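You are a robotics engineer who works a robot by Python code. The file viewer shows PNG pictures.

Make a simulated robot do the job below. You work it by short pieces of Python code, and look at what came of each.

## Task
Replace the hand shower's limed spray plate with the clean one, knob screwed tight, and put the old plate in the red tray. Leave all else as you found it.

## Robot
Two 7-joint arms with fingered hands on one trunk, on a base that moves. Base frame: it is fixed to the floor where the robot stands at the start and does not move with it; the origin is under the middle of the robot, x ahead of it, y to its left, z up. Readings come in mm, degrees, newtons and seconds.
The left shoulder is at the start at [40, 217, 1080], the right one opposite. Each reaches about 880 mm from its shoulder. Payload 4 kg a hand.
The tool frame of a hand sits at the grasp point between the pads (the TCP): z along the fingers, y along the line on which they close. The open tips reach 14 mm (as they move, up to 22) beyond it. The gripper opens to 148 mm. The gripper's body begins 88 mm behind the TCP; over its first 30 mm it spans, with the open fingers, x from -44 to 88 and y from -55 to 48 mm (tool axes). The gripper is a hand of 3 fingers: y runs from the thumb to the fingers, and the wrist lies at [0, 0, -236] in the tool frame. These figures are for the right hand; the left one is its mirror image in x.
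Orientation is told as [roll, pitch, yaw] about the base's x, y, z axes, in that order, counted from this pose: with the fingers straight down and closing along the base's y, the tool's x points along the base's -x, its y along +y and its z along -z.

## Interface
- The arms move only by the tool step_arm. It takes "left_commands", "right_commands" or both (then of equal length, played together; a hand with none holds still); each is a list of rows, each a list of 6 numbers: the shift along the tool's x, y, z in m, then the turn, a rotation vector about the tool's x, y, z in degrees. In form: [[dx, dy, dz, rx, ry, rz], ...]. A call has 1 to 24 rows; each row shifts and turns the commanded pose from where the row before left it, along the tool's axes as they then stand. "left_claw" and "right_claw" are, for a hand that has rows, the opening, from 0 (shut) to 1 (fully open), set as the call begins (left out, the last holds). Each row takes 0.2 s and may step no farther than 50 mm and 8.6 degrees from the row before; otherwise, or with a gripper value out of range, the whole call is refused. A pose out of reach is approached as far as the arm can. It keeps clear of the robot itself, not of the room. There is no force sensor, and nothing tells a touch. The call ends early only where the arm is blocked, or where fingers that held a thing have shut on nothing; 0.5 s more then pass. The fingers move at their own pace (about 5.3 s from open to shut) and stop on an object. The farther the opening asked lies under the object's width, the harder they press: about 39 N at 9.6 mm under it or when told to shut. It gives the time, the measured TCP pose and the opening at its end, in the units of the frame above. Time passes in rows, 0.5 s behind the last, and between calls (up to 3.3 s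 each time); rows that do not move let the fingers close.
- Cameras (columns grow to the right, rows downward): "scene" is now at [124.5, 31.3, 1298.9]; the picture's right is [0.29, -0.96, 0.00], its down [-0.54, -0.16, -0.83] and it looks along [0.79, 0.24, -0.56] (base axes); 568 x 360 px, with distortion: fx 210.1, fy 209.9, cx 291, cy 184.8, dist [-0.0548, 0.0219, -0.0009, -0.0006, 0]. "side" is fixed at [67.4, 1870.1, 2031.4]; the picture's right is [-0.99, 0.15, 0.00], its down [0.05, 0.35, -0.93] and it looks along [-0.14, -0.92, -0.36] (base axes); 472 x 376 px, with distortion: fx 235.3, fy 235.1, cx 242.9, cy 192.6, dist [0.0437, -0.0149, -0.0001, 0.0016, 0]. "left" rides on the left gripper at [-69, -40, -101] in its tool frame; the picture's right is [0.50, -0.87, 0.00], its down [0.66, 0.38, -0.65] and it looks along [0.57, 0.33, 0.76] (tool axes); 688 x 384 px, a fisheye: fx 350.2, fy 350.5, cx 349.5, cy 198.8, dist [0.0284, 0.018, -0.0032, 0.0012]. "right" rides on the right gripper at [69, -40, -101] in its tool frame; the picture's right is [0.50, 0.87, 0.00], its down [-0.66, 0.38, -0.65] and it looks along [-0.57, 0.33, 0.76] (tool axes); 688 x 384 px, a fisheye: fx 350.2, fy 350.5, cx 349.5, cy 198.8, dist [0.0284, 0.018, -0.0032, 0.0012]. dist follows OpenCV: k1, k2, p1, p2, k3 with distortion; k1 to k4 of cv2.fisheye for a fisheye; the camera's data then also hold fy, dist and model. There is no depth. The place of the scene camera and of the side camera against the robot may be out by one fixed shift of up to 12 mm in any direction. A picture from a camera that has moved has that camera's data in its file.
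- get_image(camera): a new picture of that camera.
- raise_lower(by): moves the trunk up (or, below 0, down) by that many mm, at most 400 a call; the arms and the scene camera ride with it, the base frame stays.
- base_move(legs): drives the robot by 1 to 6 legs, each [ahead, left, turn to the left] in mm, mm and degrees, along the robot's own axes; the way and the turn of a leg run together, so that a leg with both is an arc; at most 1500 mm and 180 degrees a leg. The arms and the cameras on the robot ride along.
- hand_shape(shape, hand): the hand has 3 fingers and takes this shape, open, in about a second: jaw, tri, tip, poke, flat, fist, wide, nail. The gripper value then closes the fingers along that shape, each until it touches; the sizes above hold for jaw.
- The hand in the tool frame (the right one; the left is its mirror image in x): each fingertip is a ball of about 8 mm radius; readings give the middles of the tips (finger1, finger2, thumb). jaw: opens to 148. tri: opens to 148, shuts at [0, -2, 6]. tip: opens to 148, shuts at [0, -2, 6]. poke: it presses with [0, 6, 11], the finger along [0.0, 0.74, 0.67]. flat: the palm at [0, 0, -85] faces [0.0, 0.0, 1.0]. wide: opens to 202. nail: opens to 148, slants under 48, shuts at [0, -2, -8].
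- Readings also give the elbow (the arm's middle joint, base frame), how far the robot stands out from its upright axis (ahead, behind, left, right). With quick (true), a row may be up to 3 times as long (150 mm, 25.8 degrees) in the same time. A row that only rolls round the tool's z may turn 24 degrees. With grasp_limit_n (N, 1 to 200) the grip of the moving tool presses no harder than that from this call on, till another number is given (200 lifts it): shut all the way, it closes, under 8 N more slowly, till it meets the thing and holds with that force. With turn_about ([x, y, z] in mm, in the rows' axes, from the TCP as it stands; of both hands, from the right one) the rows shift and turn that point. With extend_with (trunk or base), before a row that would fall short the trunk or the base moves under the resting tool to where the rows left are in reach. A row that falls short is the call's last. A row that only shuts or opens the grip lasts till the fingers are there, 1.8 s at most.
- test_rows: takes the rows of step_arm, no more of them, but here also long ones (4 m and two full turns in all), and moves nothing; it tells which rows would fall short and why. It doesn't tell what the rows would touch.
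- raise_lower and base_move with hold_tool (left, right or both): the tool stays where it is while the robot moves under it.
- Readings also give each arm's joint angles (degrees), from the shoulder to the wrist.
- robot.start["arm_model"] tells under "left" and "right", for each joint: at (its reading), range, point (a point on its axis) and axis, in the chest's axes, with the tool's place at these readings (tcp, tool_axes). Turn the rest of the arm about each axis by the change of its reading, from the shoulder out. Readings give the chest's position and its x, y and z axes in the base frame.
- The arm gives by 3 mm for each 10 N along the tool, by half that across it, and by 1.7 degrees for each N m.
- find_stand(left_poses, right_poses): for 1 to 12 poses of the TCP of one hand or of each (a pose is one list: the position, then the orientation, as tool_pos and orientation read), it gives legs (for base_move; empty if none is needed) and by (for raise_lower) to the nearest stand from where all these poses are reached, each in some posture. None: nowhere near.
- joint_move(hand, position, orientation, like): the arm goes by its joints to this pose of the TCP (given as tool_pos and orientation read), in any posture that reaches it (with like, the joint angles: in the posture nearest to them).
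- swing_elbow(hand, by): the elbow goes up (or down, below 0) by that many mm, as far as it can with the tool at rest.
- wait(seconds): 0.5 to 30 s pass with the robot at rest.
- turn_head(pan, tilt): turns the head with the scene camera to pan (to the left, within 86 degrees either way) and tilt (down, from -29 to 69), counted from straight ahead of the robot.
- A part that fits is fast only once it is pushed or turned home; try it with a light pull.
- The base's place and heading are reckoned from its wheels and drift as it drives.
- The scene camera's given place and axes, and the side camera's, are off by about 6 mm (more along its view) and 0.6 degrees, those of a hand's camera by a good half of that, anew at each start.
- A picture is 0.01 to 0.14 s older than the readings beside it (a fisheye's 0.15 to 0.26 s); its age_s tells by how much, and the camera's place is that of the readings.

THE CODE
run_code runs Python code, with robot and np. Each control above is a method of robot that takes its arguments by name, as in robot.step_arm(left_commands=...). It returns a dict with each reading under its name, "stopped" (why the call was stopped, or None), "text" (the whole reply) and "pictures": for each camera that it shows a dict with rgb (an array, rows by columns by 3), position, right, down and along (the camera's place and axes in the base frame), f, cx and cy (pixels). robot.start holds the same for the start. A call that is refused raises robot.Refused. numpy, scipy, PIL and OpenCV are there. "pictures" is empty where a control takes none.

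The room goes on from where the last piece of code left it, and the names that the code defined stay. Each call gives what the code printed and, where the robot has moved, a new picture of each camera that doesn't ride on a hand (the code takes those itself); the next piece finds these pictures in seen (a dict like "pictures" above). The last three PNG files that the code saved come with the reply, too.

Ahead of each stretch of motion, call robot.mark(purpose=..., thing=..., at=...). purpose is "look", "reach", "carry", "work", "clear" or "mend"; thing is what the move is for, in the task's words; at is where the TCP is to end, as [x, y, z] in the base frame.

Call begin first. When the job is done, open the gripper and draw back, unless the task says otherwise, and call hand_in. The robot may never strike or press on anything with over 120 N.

Request:
begin()

```text
The code runs in /workdir/runs/start0.
time: 0.0
left_tool_pos: [468.8, 392.1, 1039.6]
left_orientation: [-0.1, 0.1, 0.1]
left_opening: 147.9
left_shape: jaw
left_fingertips: [[-71.5, 41.1, 5.6], [71.0, 41.1, 6.0], [0.6, -81.8, 6.3]]
left_joint angles: [117.7, 58.5, -93.8, 90.3, -129.8, 141.2, -110.9]
left_elbow: [232.6, 509.3, 1181.6]
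right_tool_pos: [376.8, -65.6, 1112.9]
right_orientation: [0.0, 0.1, 0.0]
right_opening: 148.0
right_shape: jaw
right_fingertips: [[70.4, 41.1, 6.1], [-71.5, 41.1, 5.3], [0.1, -81.7, 6.1]]
right_joint angles: [118.9, 22.3, -75.7, 102.8, -107.8, 135.5, 128.2]
right_elbow: [342.4, -327.0, 1255.7]
trunk travel left (down, up): [-250.0, 256.0]
robot x, y, heading: [1.1, 0.6, 0.1]
stands out: [563.0, 276.0, 581.0, 391.0]
chest position: [4.4, 1.4, 1079.5]
chest axes: [[1.0, 0.0, -0.0042], [0.0, 1.0, -0.0013], [0.0042, 0.0013, 1.0]]
head pan, tilt: [16.6, 34.0]
at 0 s; pictures: scene, side
```

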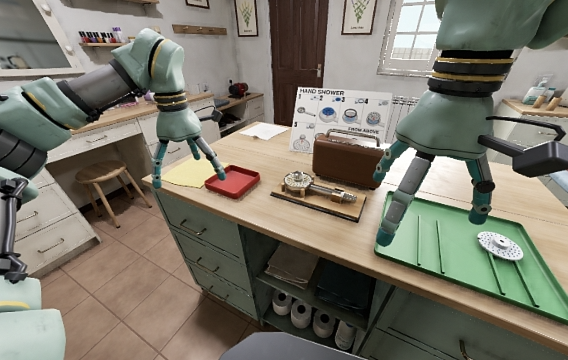

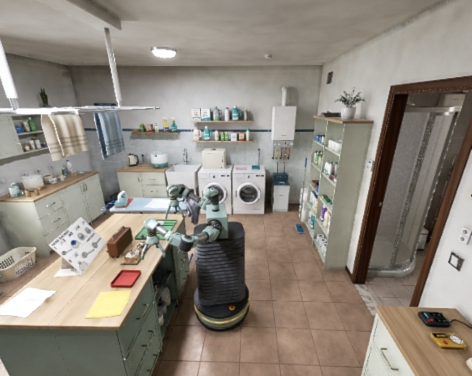

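```python
from PIL import Image
import cv2, json
def save(p,name,scale=2,crop=None):
    im=Image.fromarray(p['rgb'])
    if crop: im=im.crop(crop)
    im=im.resize((int(im.width*scale),int(im.height*scale)),Image.LANCZOS); im.save(name)
print(robot.start.keys())
P={}
for c in ['scene','left','right']:
    r=robot.get_image(camera=c)
    P[c]=r['pictures'][c]
    save(P[c],c+'.png',2 if c!='scene' else 3)
    print({k:v for k,v in P[c].items() if k!='rgb'})
print(robot.start['arm_model'])
```

```text
dict_keys(['stopped', 'text', 'time', 'left_tool_pos', 'left_orientation', 'left_opening', 'left_shape', 'left_fingertips', 'left_joint angles', 'left_elbow', 'right_tool_pos', 'right_orientation', 'right_opening', 'right_shape', 'right_fingertips', 'right_joint angles', 'right_elbow', 'trunk travel left (down, up)', 'robot x, y, heading', 'stands out', 'chest position', 'chest axes', 'head pan, tilt', 'pictures', 'arm_model'])
{'position': array([ 124.5,   31.3, 1298.9]), 'right': array([ 2.864e-01, -9.581e-01,  1.000e-04]), 'down': array([-0.5388, -0.1611, -0.8269]), 'along': array([ 0.7922,  0.2368, -0.5624]), 'f': 210.1, 'cx': 291.0, 'cy': 184.8, 'fy': 209.9, 'dist': array([-0.0548,  0.0219, -0.0009, -0.0006,  0.    ]), 'model': 'radial', 'age_s': 0.125}
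{'position': array([ 537.6,  353.8, 1142.9]), 'right': array([-0.4985, -0.8668,  0.0017]), 'down': array([-0.6561,  0.3786,  0.6528]), 'along': array([-0.5666,  0.3244, -0.7575]), 'f': 350.2, 'cx': 349.5, 'cy': 198.8, 'fy': 350.5, 'dist': array([ 0.0284,  0.018 , -0.0032,  0.0012]), 'model': 'fisheye', 'age_s': 0.201}
{'position': array([ 307.9, -105.3, 1211.8]), 'right': array([-4.992e-01,  8.666e-01, -6.000e-04]), 'down': array([0.6566, 0.3786, 0.6524]), 'along': array([ 0.5655,  0.3253, -0.7579]), 'f': 350.2, 'cx': 349.5, 'cy': 198.8, 'fy': 350.5, 'dist': array([ 0.0284,  0.018 , -0.0032,  0.0012]), 'model': 'fisheye', 'age_s': 0.204}
{'left': {'at': [117.73, 58.48, -93.76, 90.29, -129.84, 141.16, -110.86], 'range': [[-66.0, 170.0], [-23.0, 147.0], [-147.0, 147.0], [2.0, 144.0], [-164.0, 164.0], [-164.0, 164.0], [-172.0, 172.0]], 'point': [[35.5, 145.0, 1.2], [35.5, 215.2, 1.3], [86.1, 308.5, 28.2], [227.7, 510.7, 101.4], [311.0, 489.4, 139.0], [458.2, 390.0, 203.1], [458.6, 390.1, 148.1]], 'axis': [[0.0, -1.0, -0.0013], [-0.469, -0.0012, 0.8832], [-0.4617, -0.8521, -0.2463], [0.4186, 0.0355, -0.9075], [-0.7797, 0.5264, -0.3391], [-0.3126, 0.8084, 0.4987], [-0.0074, -0.0011, 1.0]], 'slides': [False, False, False, False, False, False, False], 'tcp': [460.0, 390.2, -32.6], 'tool_axes': [[-1.0, -0.0006, -0.0074], [-0.0006, 1.0, 0.0011], [0.0074, 0.0011, -1.0]]}, 'right': {'at': [118.88, 22.31, -75.68, 102.85, -107.78, 135.48, 128.22], 'range': [[-66.0, 170.0], [-23.0, 147.0], [-147.0, 147.0], [2.0, 144.0], [-164.0, 164.0], [-164.0, 164.0], [-172.0, 172.0]], 'point': [[35.5, -147.8, 0.8], [35.5, -218.0, 0.7], [124.1, -259.6, 50.0], [336.7, -329.9, 176.9], [363.2, -249.9, 218.1], [366.2, -68.9, 272.2], [366.6, -68.8, 217.2]], 'axis': [[0.0, -1.0, -0.0013], [0.4867, 0.0011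, -0.8736], [0.8082, -0.3802, 0.4497], [-0.5536, -0.2299, 0.8004], [0.0161, 0.958, 0.2863], [-0.5322, 0.6813, -0.5026], [0.0069, 0.0018, -1.0]], 'slides': [False, False, False, False, False, False, False], 'tcp': [367.9, -68.5, 36.5], 'tool_axes': [[-1.0, 0.0001, -0.0069], [0.0, 1.0, 0.0018], [0.0069, 0.0018, -1.0]]}}
at 0 s; pictures: scene.png, left.png, right.png
```

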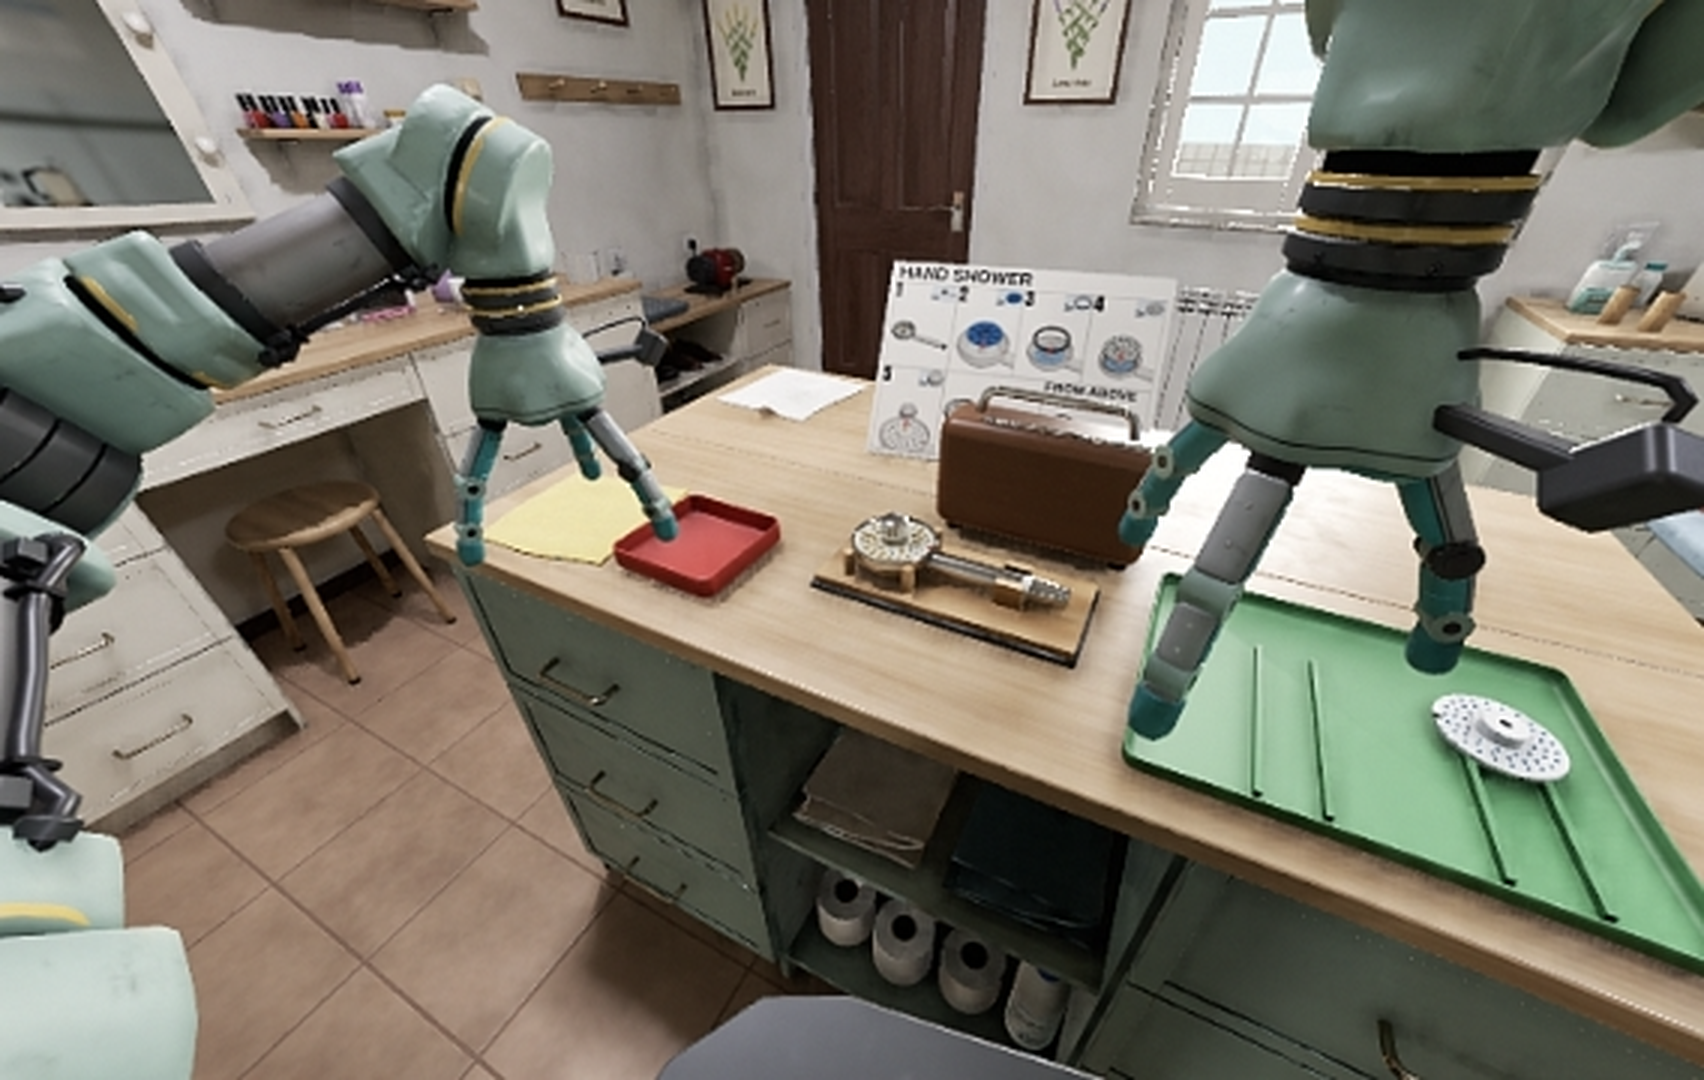

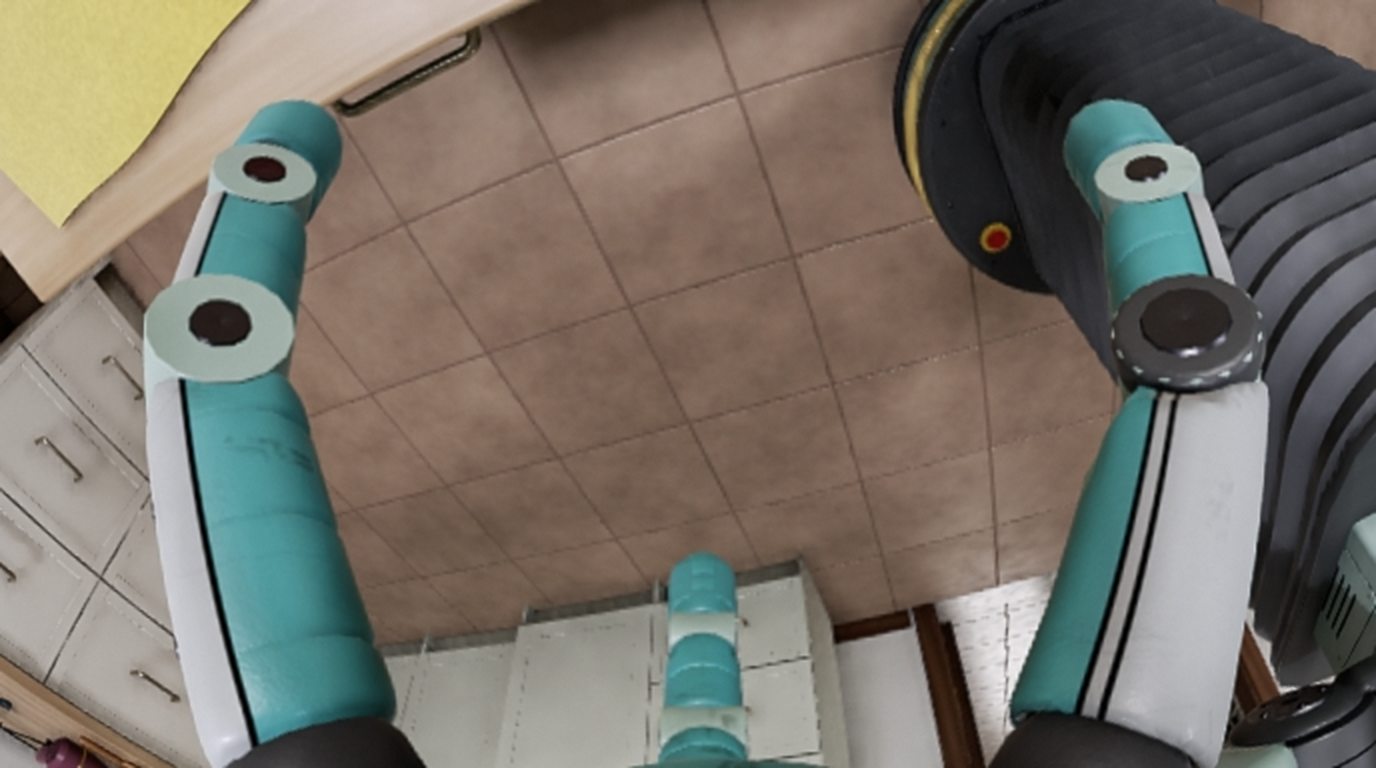

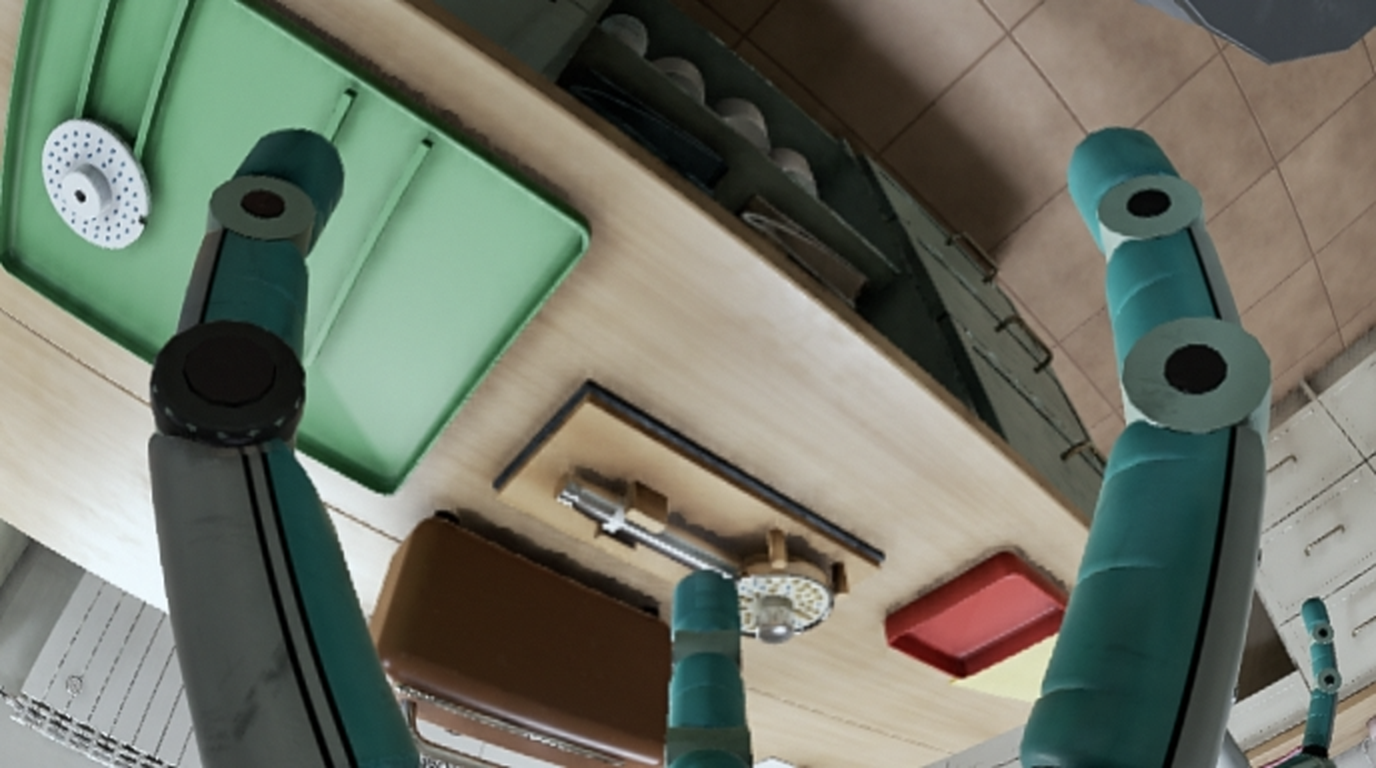

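```python
save(P['scene'],'a.png',10,(280,80,400,165))
save(P['scene'],'b.png',12,(262,160,375,228))
save(P['right'],'c.png',7,(240,180,460,335))
```

```text
at 0 s; pictures: a.png, b.png, c.png
```

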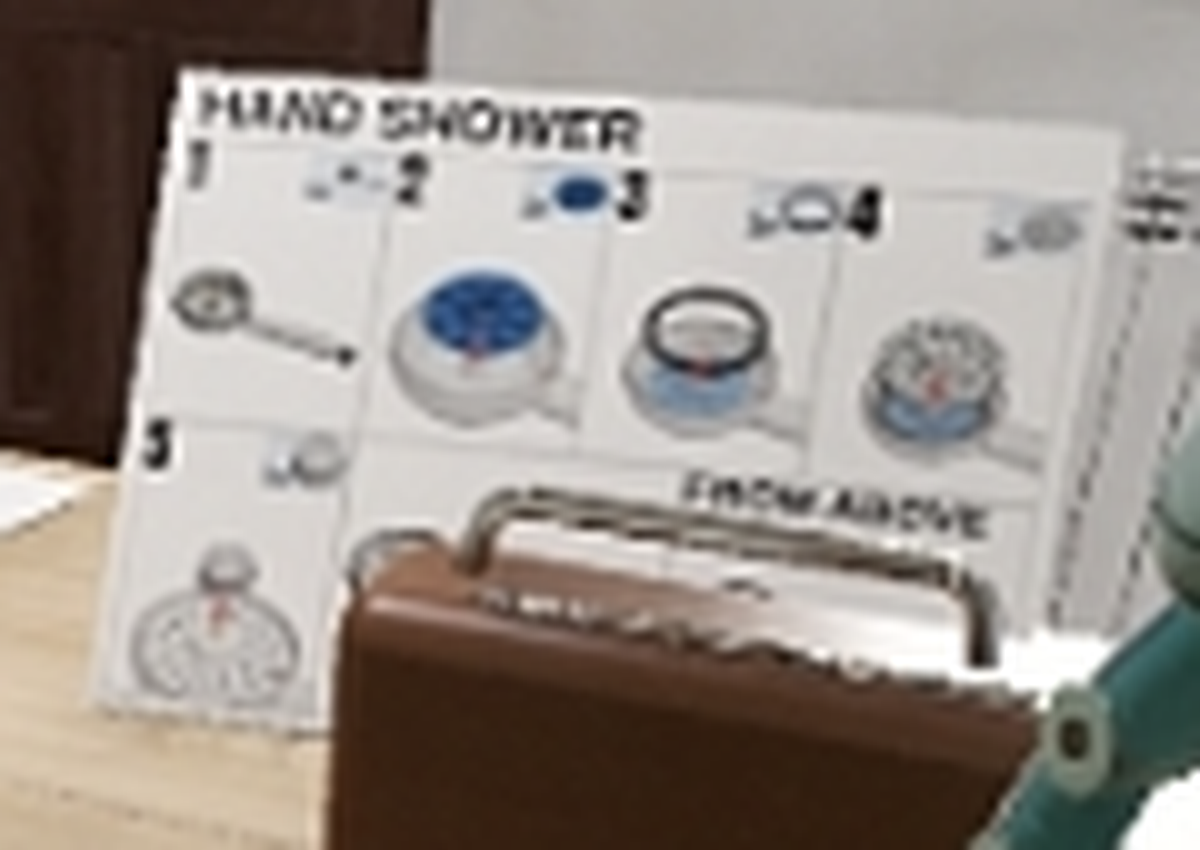

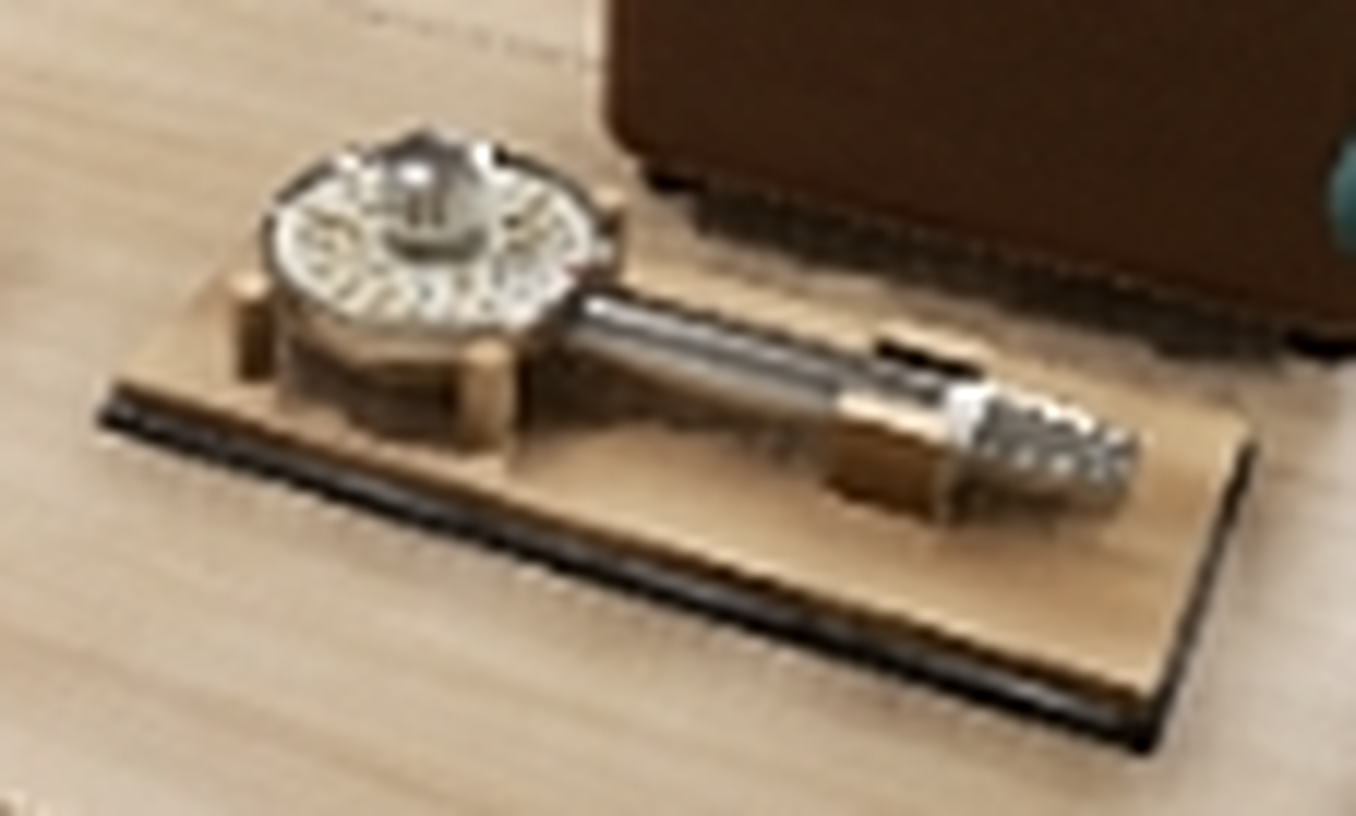

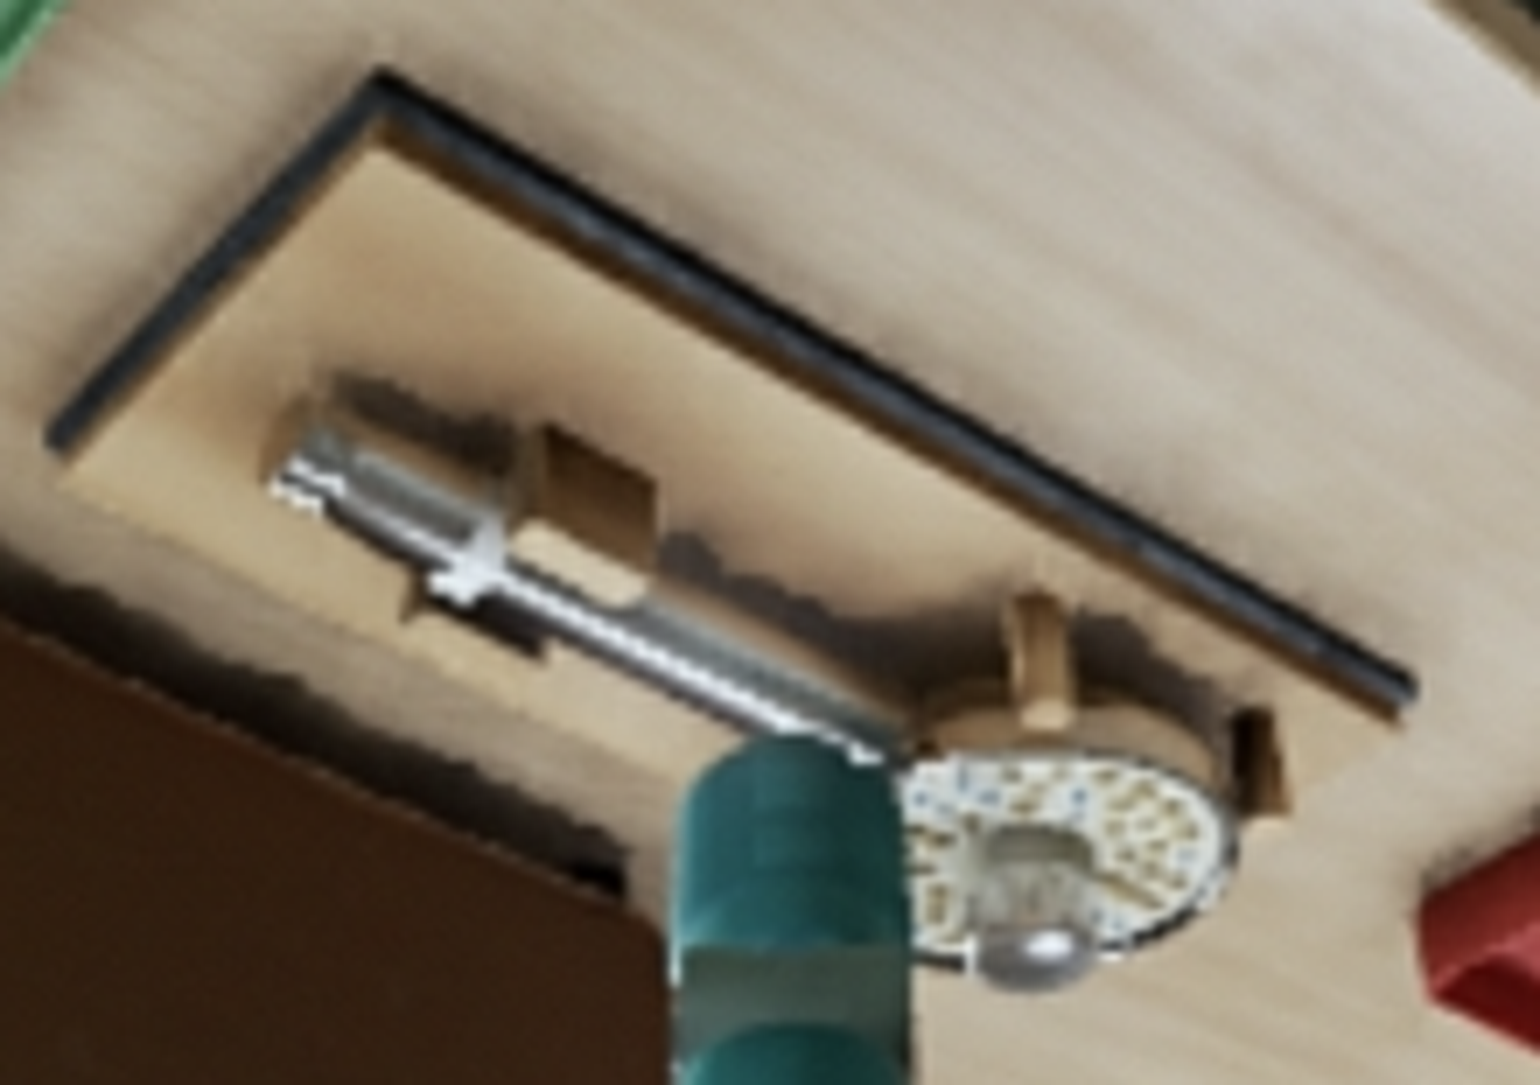

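```python
def K(p): return np.array([[p['f'],0,p['cx']],[0,p['fy'],p['cy']],[0,0,1.]])
def ray(p,u,v):
    pt=np.array([[[u,v]]],float)
    if p['model']=='fisheye': x=cv2.fisheye.undistortPoints(pt,K(p),np.array(p['dist'],float))[0,0]
    else: x=cv2.undistortPointsIter(pt,K(p),np.array(p['dist'],float),None,None,(3,100,1e-9))[0,0]
    d=x[0]*np.array(p['right'])+x[1]*np.array(p['down'])+np.array(p['along'])
    return np.array(p['position'],float),d/np.linalg.norm(d)
def proj(p,X):
    X=np.atleast_2d(np.array(X,float))-p['position']
    R=np.array([p['right'],p['down'],p['along']]); Y=X@R.T
    if p['model']=='fisheye': return cv2.fisheye.projectPoints(Y.reshape(-1,1,3),np.zeros(3),np.zeros(3),K(p),np.array(p['dist'],float))[0].reshape(-1,2)
    return cv2.projectPoints(Y.reshape(-1,1,3),np.zeros(3),np.zeros(3),K(p),np.array(p['dist'],float))[0].reshape(-1,2)
def onz(p,u,v,z):
    o,d=ray(p,u,v); return o+d*(z-o[2])/d[2]
def tri(*obs):
    A=np.zeros((3,3));b=np.zeros(3);rs=[ray(*o) for o in obs]
    for o,d in rs:
        M=np.eye(3)-np.outer(d,d);A+=M;b+=M@o
    X=np.linalg.solve(A,b)
    return X,[round(float(np.linalg.norm(np.cross(X-o,d))),1) for o,d in rs]
def uc(x,y,scale,crop=(0,0)): return (crop[0]+x/scale-0.5,crop[1]+y/scale-0.5)
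S=P['scene'];R_=P['right']
np.set_printoptions(precision=1,suppress=True)
sb=lambda x,y:(S,)+uc(x,y,12,(262,160))
rc=lambda x,y:(R_,)+uc(x,y,7,(240,180))
s3=lambda x,y:(S,)+uc(x,y,3)
r2=lambda x,y:(R_,)+uc(x,y,2)
print('knob top',tri(sb(432,165),rc(1035,958)))
print('board near right',tri(sb(1152,752),rc(380,68)))
print('board near left',tri(sb(95,425),rc(1418,685)))
print('clean hub top',tri(s3(1508,722),r2(80,197)))
print('green corner',tri(s3(1125,752),r2(590,232)))
print('rail end',tri(s3(1257,795),r2(428,143)),tri(s3(1330,818),r2(351,93)))
print('red tray near right',tri(s3(708,580),r2(1005,556)))
print('red tray far right',tri(s3(778,520),r2(888,640)))
print('red tray far left',tri(s3(690,494),r2(965,678)))
save(R_,'c.png',12,(5,45,95,140))
r=robot.get_image(camera='side');P['side']=r['pictures']['side']
save(P['side'],'a.png',8,(30,190,230,330))
```

```text
knob top (array([684.3, 176.7, 946. ]), [3.9, 3.9])
board near right (array([578.8, -27.8, 883.1]), [4.6, 4.6])
board near left (array([632.5, 257. , 878.6]), [4.0, 4.0])
clean hub top (array([ 549.5, -333.5,  943. ]), [0.8, 0.8])
green corner (array([479.2, -69.5, 896.9]), [5.2, 5.2])
rail end (array([ 471. , -164.1,  893.5]), [2.6, 2.6]) (array([ 458.6, -207.4,  901.3]), [2.2, 2.2])
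red tray near right (array([582.9, 351. , 892.2]), [12.2, 12.2])
red tray far right (array([716.2, 330. , 900. ]), [6.5, 6.5])
red tray far left (array([743.4, 466.9, 900.9]), [6.0, 6.0])
at 0 s; pictures: c.png, a.png
```

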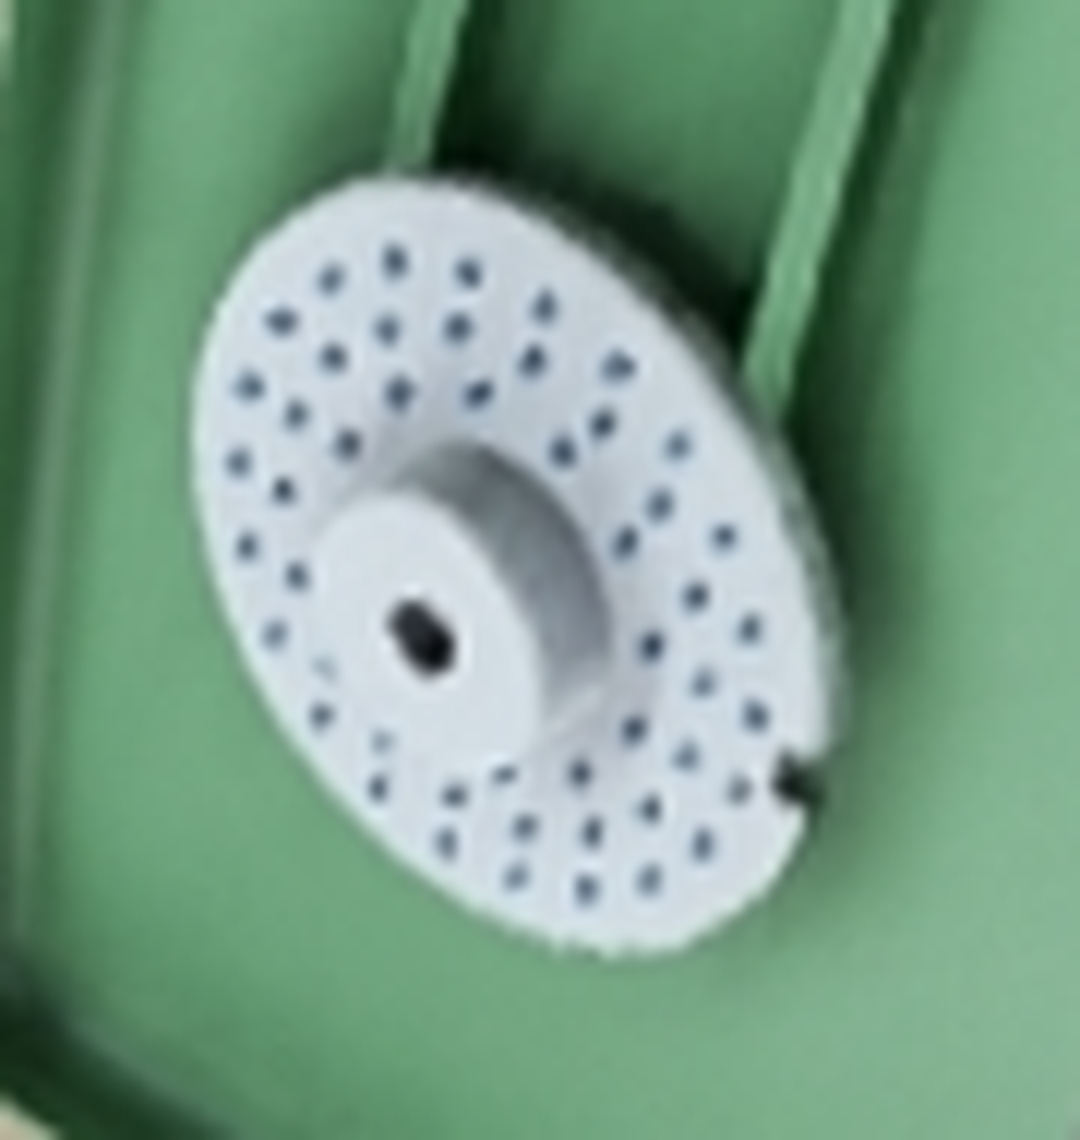

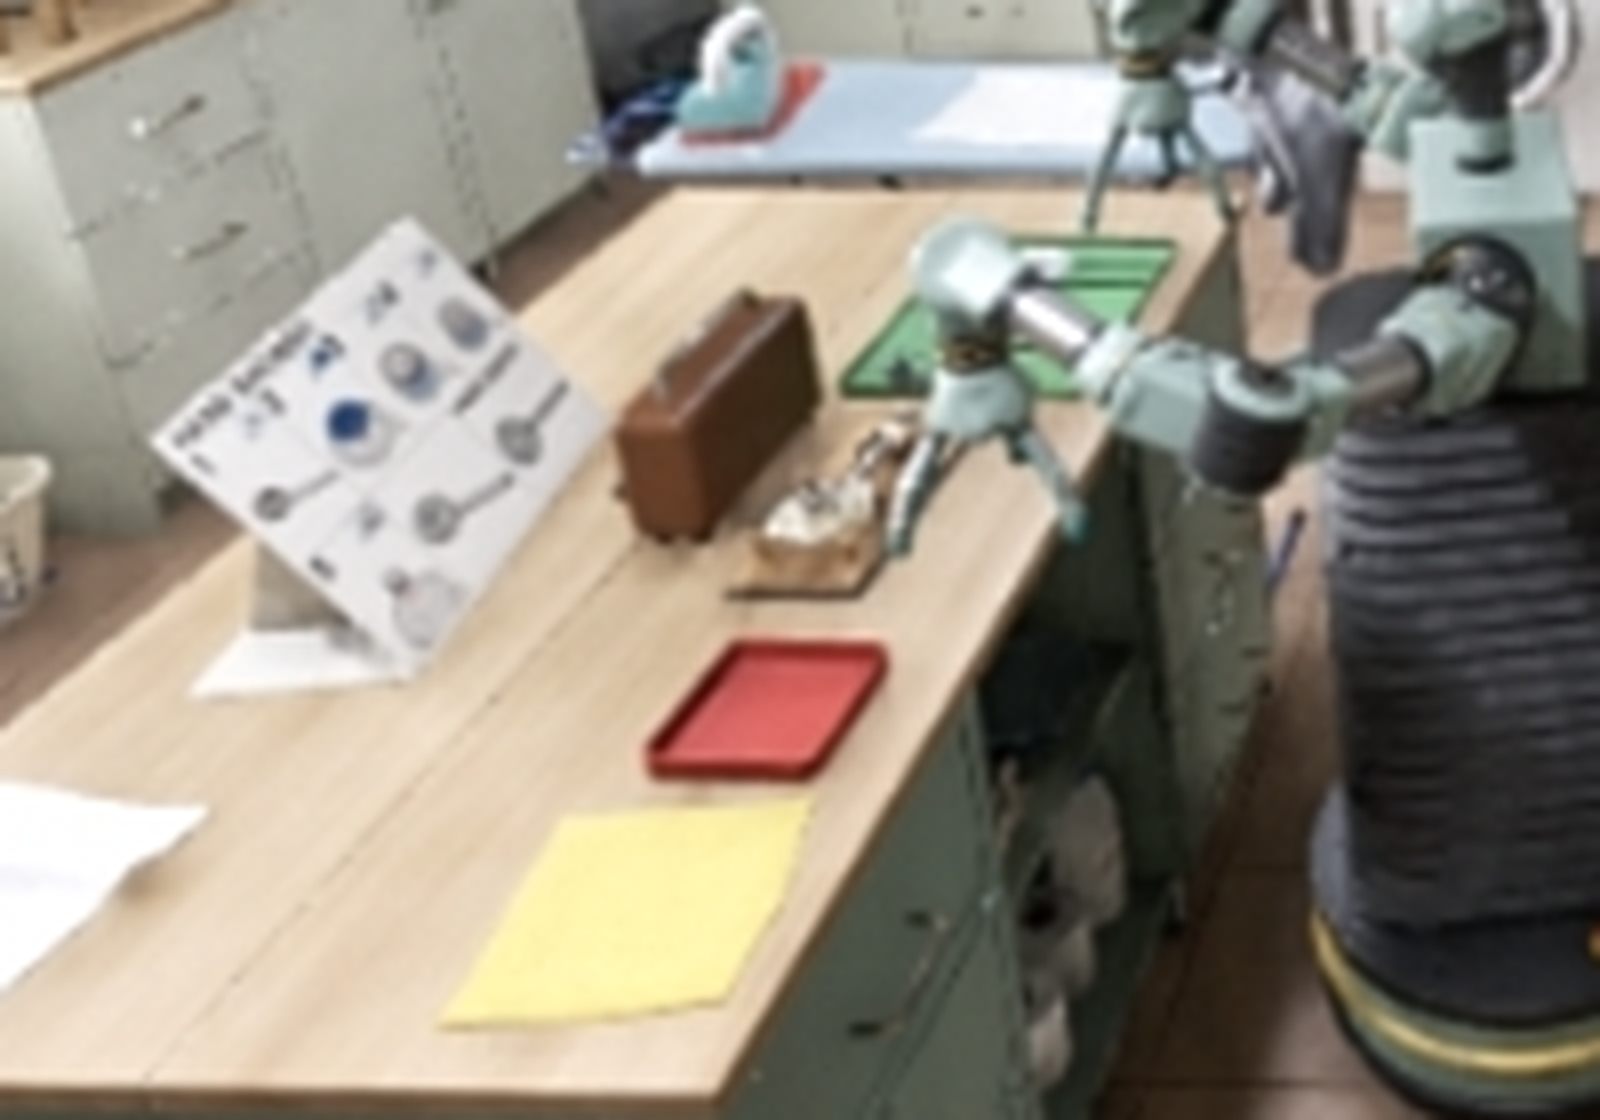

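```python
D=P['side'];L_=P['left']
d8=lambda x,y:(D,)+uc(x,y,8,(30,190))
l2=lambda x,y:(L_,)+uc(x,y,2)
print('table corner',tri(s3(425,538),d8(720,1100),l2(42,302)))
print('cloth corner',tri(s3(478,533),d8(722,1000),l2(60,227)))
print('knob',tri(sb(432,165),rc(1035,958),d8(818,488)))
print('board nl',tri(sb(95,425),rc(1418,685),d8(858,597)))
print('green far left',tri(s3(1168,574),r2(390,492),d8(842,388)))
print('radio top near left',tri(s3(945,420),d8(665,440)))
print('radio top near right',tri(r2(385,660),d8(805,305)))
print('radio handle left',tri(s3(992,390),d8(660,375)))
for z in [875,885]:
    print(z)
    for q in [(425,538),(720,655),(1100,808),(1690,1045)]: print(' edge',onz(*s3(*q),z))
    for q in [(405,0),(800,297),(1088,525)]: print(' edge r',onz(*r2(*q),z))
    for q in [(612,548),(708,580),(780,520),(692,493)]: print(' red',onz(*s3(*q),z+22))
    for q in [(645,755),(812,765),(888,645),(728,642)]: print(' red side',onz(*d8(*q),z+22))
    print('hub',onz(*r2(80,197),z+30),onz(*s3(1508,722),z+30))
```

```text
table corner (array([604. , 794.7, 858.9]), [6.9, 5.6, 1.6])
cloth corner (array([621.5, 717.3, 868.6]), [7.5, 3.0, 5.8])
knob (array([689.4, 178.8, 943.4]), [3.4, 4.7, 1.4])
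board nl (array([640.8, 262.3, 872.6]), [3.4, 5.5, 2.3])
green far left (array([ 756.4, -120.6,  883.9]), [7.1, 4.0, 3.2])
radio top near left (array([ 828.1,  156.5, 1005.9]), [6.2, 6.2])
radio top near right (array([ 765.2,  -85.2, 1007.7]), [0.0, 0.0])
radio handle left (array([ 841.5,  105.1, 1046.1]), [3.7, 3.7])
875
 edge [595.6 770.6 875. ]
 edge [513.7 304.8 875. ]
 edge [443.8 -52.2 875. ]
 edge [ 384.  -368.7  875. ]
 edge r [ 413.1 -206.5  875. ]
 edge r [464.5  50.5 875. ]
 edge r [516.9 397.8 875. ]
 red [618.5 498.  897. ]
 red [594.9 359.  897. ]
 red [732.9 335.3 897. ]
 red [763.9 476.8 897. ]
 red side [750.3 481.6 897. ]
 red side [610.6 516.7 897. ]
 red side [586.6 370.3 897. ]
 red side [729.4 342.3 897. ]
hub [ 583.5 -366.7  905. ] [ 595.  -371.3  905. ]
885
 edge [584.5 753.2 885. ]
 edge [504.5 298.3 885. ]
 edge [436.3 -50.3 885. ]
 edge [ 377.9 -359.3  885. ]
 edge r [ 410.  -203.5  885. ]
 edge r [459.8  45.9 885. ]
 edge r [510.7 382.8 885. ]
 red [606.2 486.4 907. ]
 red [583.2 350.9 907. ]
 red [717.7 327.8 907. ]
 red [748.  465.7 907. ]
 red side [744.2 493.9 907. ]
 red side [605.8 528.7 907. ]
 red side [582.  383.5 907. ]
 red side [723.6 355.8 907. ]
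hub [ 574.5 -358.2  915. ] [ 583.1 -361.1  915. ]
at 0 s; pictures: none, as the robot has not moved
```

```python
from scipy.spatial.transform import Rotation as Rot, Slerp
R0=np.diag([-1.,1,-1])
def Rm(o): return Rot.from_euler('xyz',o,degrees=True).as_matrix()@R0
def eul(R): return Rot.from_matrix(R@R0.T).as_euler('xyz',degrees=True)
def rows_from(poses):
    out=[]
    for (p0,Ra),(p1,Rb) in zip(poses[:-1],poses[1:]):
        out.append([float(v) for v in list(Ra.T@(np.array(p1)-p0)/1000)+list(Rot.from_matrix(Ra.T@Rb).as_rotvec(degrees=True))])
    return out
st=robot.start
def test_stand(bx,by,h,dz,hand,wps):
    Rz=Rot.from_euler('z',h,degrees=True).as_matrix()
    poses=[(np.array(st[hand+'_tool_pos']),Rm(st[hand+'_orientation']))]
    for p,yaw in wps:
        poses.append((Rz.T@(np.array(p,float)-[bx,by,dz]),Rm([0,0,yaw-h])))
    r=robot.test_rows(**{hand+'_commands':rows_from(poses)})
    return r
for b in [(175,200,10,0),(175,200,15,0),(175,200,15,100),(170,170,20,100)]:
    for yaw in [0,40]:
        r=test_stand(*b,'right',[((688,178,1000),yaw),((688,178,920),yaw),((688,178,980),yaw),((665,415,980),yaw+30),((665,415,890),yaw+30),((665,415,1000),yaw+30),((587,-369,1000),yaw-60),((587,-369,900),yaw-60)])
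        print(b,yaw,r['text'])
    r=test_stand(*b,'left',[((688,178,1040),0),((688,178,935),0),((688,178,935),120),((688,178,935),200)])
    print('L',r['text'])
print(r.keys())
print(robot.find_stand(left_poses=[[688,178,935,0,0,0],[688,178,1030,0,0,0]],right_poses=[[688,178,920,0,0,0],[665,415,890,0,0,30],[587,-369,900,0,0,0]])['text'])
```

```text
(175, 200, 10, 0) 0 right hand would fall short: row 7 (row 7: joint 6 at its end (1 is at the shoulder); short by 43.0 mm and 5.0 degrees; another posture of the arm reaches the last pose; with extend_with the robot looks for a place from which the rows are in reach)
right fingertips at the last pose, as now bent (base frame): [[321.0, -552.0, 894.0], [369.0, -686.0, 894.0], [229.0, -661.0, 894.0]]
(175, 200, 10, 0) 40 right hand would fall short: row 7 (row 7: joint 6 at its end (1 is at the shoulder); short by 43.0 mm and 5.0 degrees; another posture of the arm reaches the last pose; with extend_with the robot looks for a place from which the rows are in reach)
right fingertips at the last pose, as now bent (base frame): [[265.0, -562.0, 894.0], [388.0, -633.0, 894.0], [265.0, -704.0, 894.0]]
L left hand would fall short: row 2, 3, 4 (row 2: the arm would meet the other arm; short by 11.0 mm and 0.0 degrees; the last pose is in reach with the trunk moved by -50.0 mm; with extend_with the robot looks for a place from which the rows are in reach)
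left fingertips at the last pose, as now bent (base frame): [[437.0, -164.0, 931.0], [577.0, -139.0, 932.0], [486.0, -30.0, 932.0]]
(175, 200, 15, 0) 0 right hand would fall short: row 7, 8 (row 7: joint 6 at its end (1 is at the shoulder); short by 157.0 mm and 18.0 degrees; another posture of the arm reaches the last pose; with extend_with the robot looks for a place from which the rows are in reach)
right fingertips at the last pose, as now bent (base frame): [[271.0, -578.0, 894.0], [308.0, -715.0, 894.0], [171.0, -679.0, 894.0]]
(175, 200, 15, 0) 40 right hand would fall short: row 7, 8 (row 7: joint 6 at its end (1 is at the shoulder); short by 156.0 mm and 18.0 degrees; another posture of the arm reaches the last pose; with extend_with the robot looks for a place from which the rows are in reach)
right fingertips at the last pose, as now bent (base frame): [[215.0, -583.0, 894.0], [332.0, -664.0, 894.0], [203.0, -724.0, 894.0]]
L left hand would fall short: row 1, 2, 3, 4 (row 1: the arm would meet the other arm; short by 13.0 mm and 0.0 degrees; the last pose is in reach with the trunk moved by 50.0 mm; with extend_with the robot looks for a place from which the rows are in reach)
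left fingertips at the last pose, as now bent (base frame): [[421.0, -201.0, 931.0], [562.0, -189.0, 931.0], [481.0, -72.0, 931.0]]
(175, 200, 15, 100) 0 every row is in reach
right fingertips at the last pose, as now bent (base frame): [[271.0, -578.0, 794.0], [308.0, -715.0, 794.0], [171.0, -679.0, 794.0]]
(175, 200, 15, 100) 40 every row is in reach
right fingertips at the last pose, as now bent (base frame): [[215.0, -583.0, 794.0], [332.0, -664.0, 794.0], [203.0, -724.0, 794.0]]
L left hand would fall short: row 1, 2, 3, 4 (row 1: the arm would meet the other arm; short by 70.0 mm and 2.0 degrees; another posture of the arm reaches the last pose; with extend_with the robot looks for a place from which the rows are in reach)
left fingertips at the last pose, as now bent (base frame): [[421.0, -201.0, 831.0], [563.0, -189.0, 831.0], [481.0, -72.0, 831.0]]
(170, 170, 20, 100) 0 every row is in reach
right fingertips at the last pose, as now bent (base frame): [[235.0, -573.0, 794.0], [260.0, -713.0, 794.0], [126.0, -664.0, 794.0]]
(170, 170, 20, 100) 40 every row is in reach
right fingertips at the last pose, as now bent (base frame): [[179.0, -573.0, 794.0], [288.0, -664.0, 794.0], [154.0, -713.0, 794.0]]
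L left hand would fall short: row 1, 2, 3, 4 (row 1: the arm would meet the other arm; short by 84.0 mm and 3.0 degrees; another posture of the arm reaches the last pose; with extend_with the robot looks for a place from which the rows are in reach)
left fingertips at the last pose, as now bent (base frame): [[417.0, -211.0, 831.0], [559.0, -211.0, 831.0], [488.0, -88.0, 831.0]]
dict_keys(['stopped', 'text', 'left hand would fall short', 'left fingertips at the last pose, as now bent (base frame)', 'pictures'])
legs: [[225.0, 300.0, 0.0], [0.0, 0.0, -15.0]]
by: 0.0
at 0 s; pictures: scene, side
```

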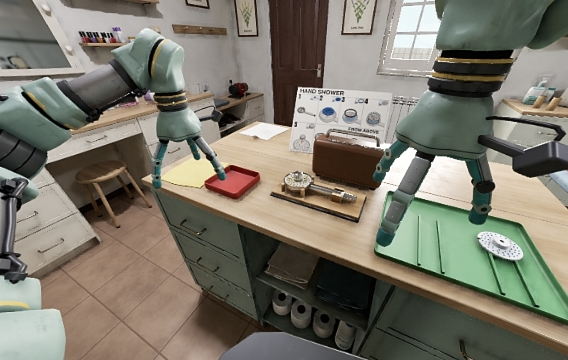

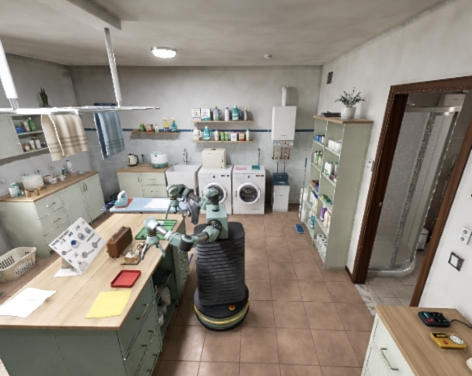

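```python
def test_both(bx,by,h,dz,W):
    Rz=Rot.from_euler('z',h,degrees=True).as_matrix(); kw={}
    for hand,wps in W.items():
        poses=[(np.array(st[hand+'_tool_pos']),Rm(st[hand+'_orientation']))]
        for p,yaw in wps:
            poses.append((Rz.T@(np.array(p,float)-[bx,by,dz]),Rm([0,0,yaw-h])))
        kw[hand+'_commands']=rows_from(poses)
    r=robot.test_rows(**kw)
    return [l for l in r['text'].split('\n') if 'fingertips' not in l]
for b in [(170,190,0,90),(170,190,8,90),(170,190,12,90),(160,160,12,90)]:
    rr=((560,-80,1050),0); ll=((500,650,1080),60)
    print(b,test_both(*b,dict(left=[((688,178,1040),0),((688,178,935),0),((688,178,935),120),((688,178,935),200),((688,178,935),280)],right=[rr]*5)))
    yaw=0
    print(b,test_both(*b,dict(left=[ll]*8,right=[((688,178,1000),yaw),((688,178,915),yaw),((688,178,980),yaw),((675,425,980),yaw+30),((675,425,885),yaw+30),((665,415,1000),yaw+30),((587,-369,1000),yaw-60),((587,-369,890),yaw-60)])))
AM=st['arm_model']
def fk(hand,q):
    m=AM[hand]; R=np.eye(3); t=np.zeros(3)
    for i in range(7):
        a=np.array(m['axis'][i]);a=a/np.linalg.norm(a);p=np.array(m['point'][i])
        Ri=Rot.from_rotvec(a*np.radians(q[i]-m['at'][i])).as_matrix()
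        t=t+R@(p-Ri@p);R=R@Ri
    return R@np.array(m['tcp'])+t,R@np.array(m['tool_axes']).T
```

```text
(170, 190, 0, 90) ['left hand would fall short: row 5 (row 5: joint 5, 7 at its end (1 is at the shoulder); short by 1.0 mm and 32.0 degrees; another posture of the arm reaches the last pose; with extend_with the robot looks for a place from which the rows are in reach)']
(170, 190, 0, 90) ['right hand would fall short: row 4, 5, 6 (row 4: joint 2 at its end (1 is at the shoulder); short by 40.0 mm and 5.0 degrees; another posture of the arm reaches the last pose; with extend_with the robot looks for a place from which the rows are in reach)']
(170, 190, 8, 90) ['left hand would fall short: row 5 (row 5: joint 5, 7 at its end (1 is at the shoulder); short by 1.0 mm and 27.0 degrees; another posture of the arm reaches the last pose; with extend_with the robot looks for a place from which the rows are in reach)']
(170, 190, 8, 90) ['every row is in reach']
(170, 190, 12, 90) ['left hand would fall short: row 5 (row 5: joint 5, 7 at its end (1 is at the shoulder); short by 2.0 mm and 24.0 degrees; another posture of the arm reaches the last pose; with extend_with the robot looks for a place from which the rows are in reach)']
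(170, 190, 12, 90) ['every row is in reach']
(160, 160, 12, 90) ['left hand would fall short: row 5 (row 5: joint 5, 7 at its end (1 is at the shoulder); short by 1.0 mm and 22.0 degrees; another posture of the arm reaches the last pose; with extend_with the robot looks for a place from which the rows are in reach)']
(160, 160, 12, 90) ['every row is in reach']
at 0 s; pictures: scene, side
```

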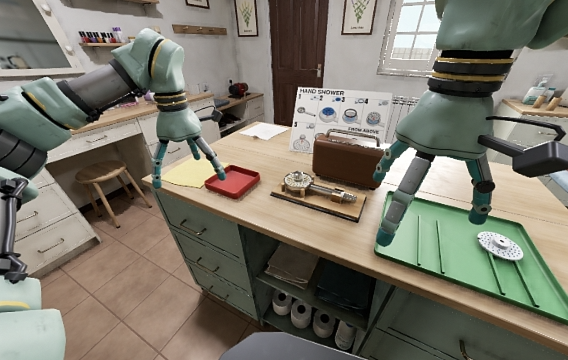

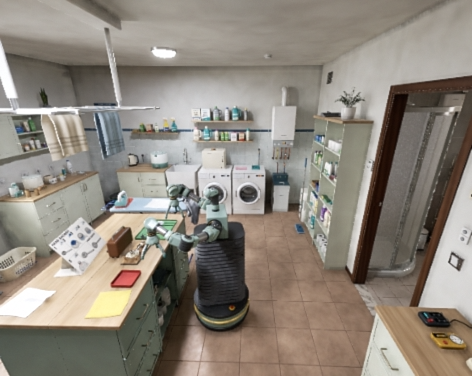

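```python
for q in [(895,100),(912,190),(925,10),(970,260),(1040,293)]:
    print([ (onz(*l2(*q),z), round(np.linalg.norm(onz(*l2(*q),z)[:2]))) for z in (80,180)])
print(tri(s3(900,997),r2(1272,63)))
```

```text
[(array([122.1, 240.8,  80. ]), 270), (array([161.2, 251.4, 180. ]), 299)]
[(array([-36.3, 273.9,  80. ]), 276), (array([ 17.7, 281.4, 180. ]), 282)]
[(array([234.2, 141.8,  80. ]), 274), (array([262.8, 161.7, 180. ]), 309)]
[(array([-215. ,  223.7,   80. ]), 310), (array([-144.2,  236. ,  180. ]), 277)]
[(array([-351.3,  114.8,   80. ]), 370), (array([-267.6,  137.3,  180. ]), 301)]
(array([ 233.2,   56.9, 1018.6]), [9.2, 9.2])
at 0 s; pictures: none, as the robot has not moved
```

```python
robot.mark(purpose='reach',thing='hand shower knob',at=[688,178,935])
r=robot.raise_lower(by=80,hold_tool='both'); print(r['stopped'])
v=Rot.from_euler('z',-5,degrees=True).apply([165,180,0])
r=robot.base_move(legs=[[float(v[0]),float(v[1]),10]]); print(r['stopped'])
r=robot.turn_head(pan=-14,tilt=48)
print(r['text']); cur=r
def pics(cs=('scene','left','right')):
    return {c:robot.get_image(camera=c)['pictures'][c] for c in cs}
P1=pics()
for c in P1: save(P1[c],c+'.png',2 if c!='scene' else 3)
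```

```text
None
None
time: 5.8
left_tool_pos: [565.5, 649.4, 1039.2]
left_orientation: [0.0, 0.1, 9.5]
left_opening: 147.9
left_shape: jaw
left_fingertips: [[-71.5, 41.1, 5.6], [71.0, 41.1, 6.0], [0.6, -81.8, 6.3]]
left_joint angles: [105.1, 62.4, -88.5, 97.4, -128.2, 130.3, -101.0]
left_elbow: [309.7, 741.7, 1206.7]
right_tool_pos: [550.8, 181.3, 1111.8]
right_orientation: [-0.1, 0.2, 9.4]
right_opening: 148.0
right_shape: jaw
right_fingertips: [[70.4, 41.1, 6.1], [-71.5, 41.1, 5.3], [0.1, -81.7, 6.1]]
right_joint angles: [108.6, 23.6, -75.1, 112.9, -111.6, 129.3, 137.9]
right_elbow: [581.4, -87.8, 1276.7]
trunk travel left (down, up): [-328.0, 177.0]
robot x, y, heading: [165.8, 182.6, 9.5]
stands out: [563.0, 276.0, 595.0, 400.0]
chest position: [171.9, 186.7, 1156.6]
chest axes: [[0.9863, 0.1649, -0.0042], [-0.1649, 0.9863, -0.0013], [0.004, 0.002, 1.0]]
head pan, tilt: [-14.0, 48.1]
at 6 s; pictures: scene, side, scene.png, left.png, right.png
```

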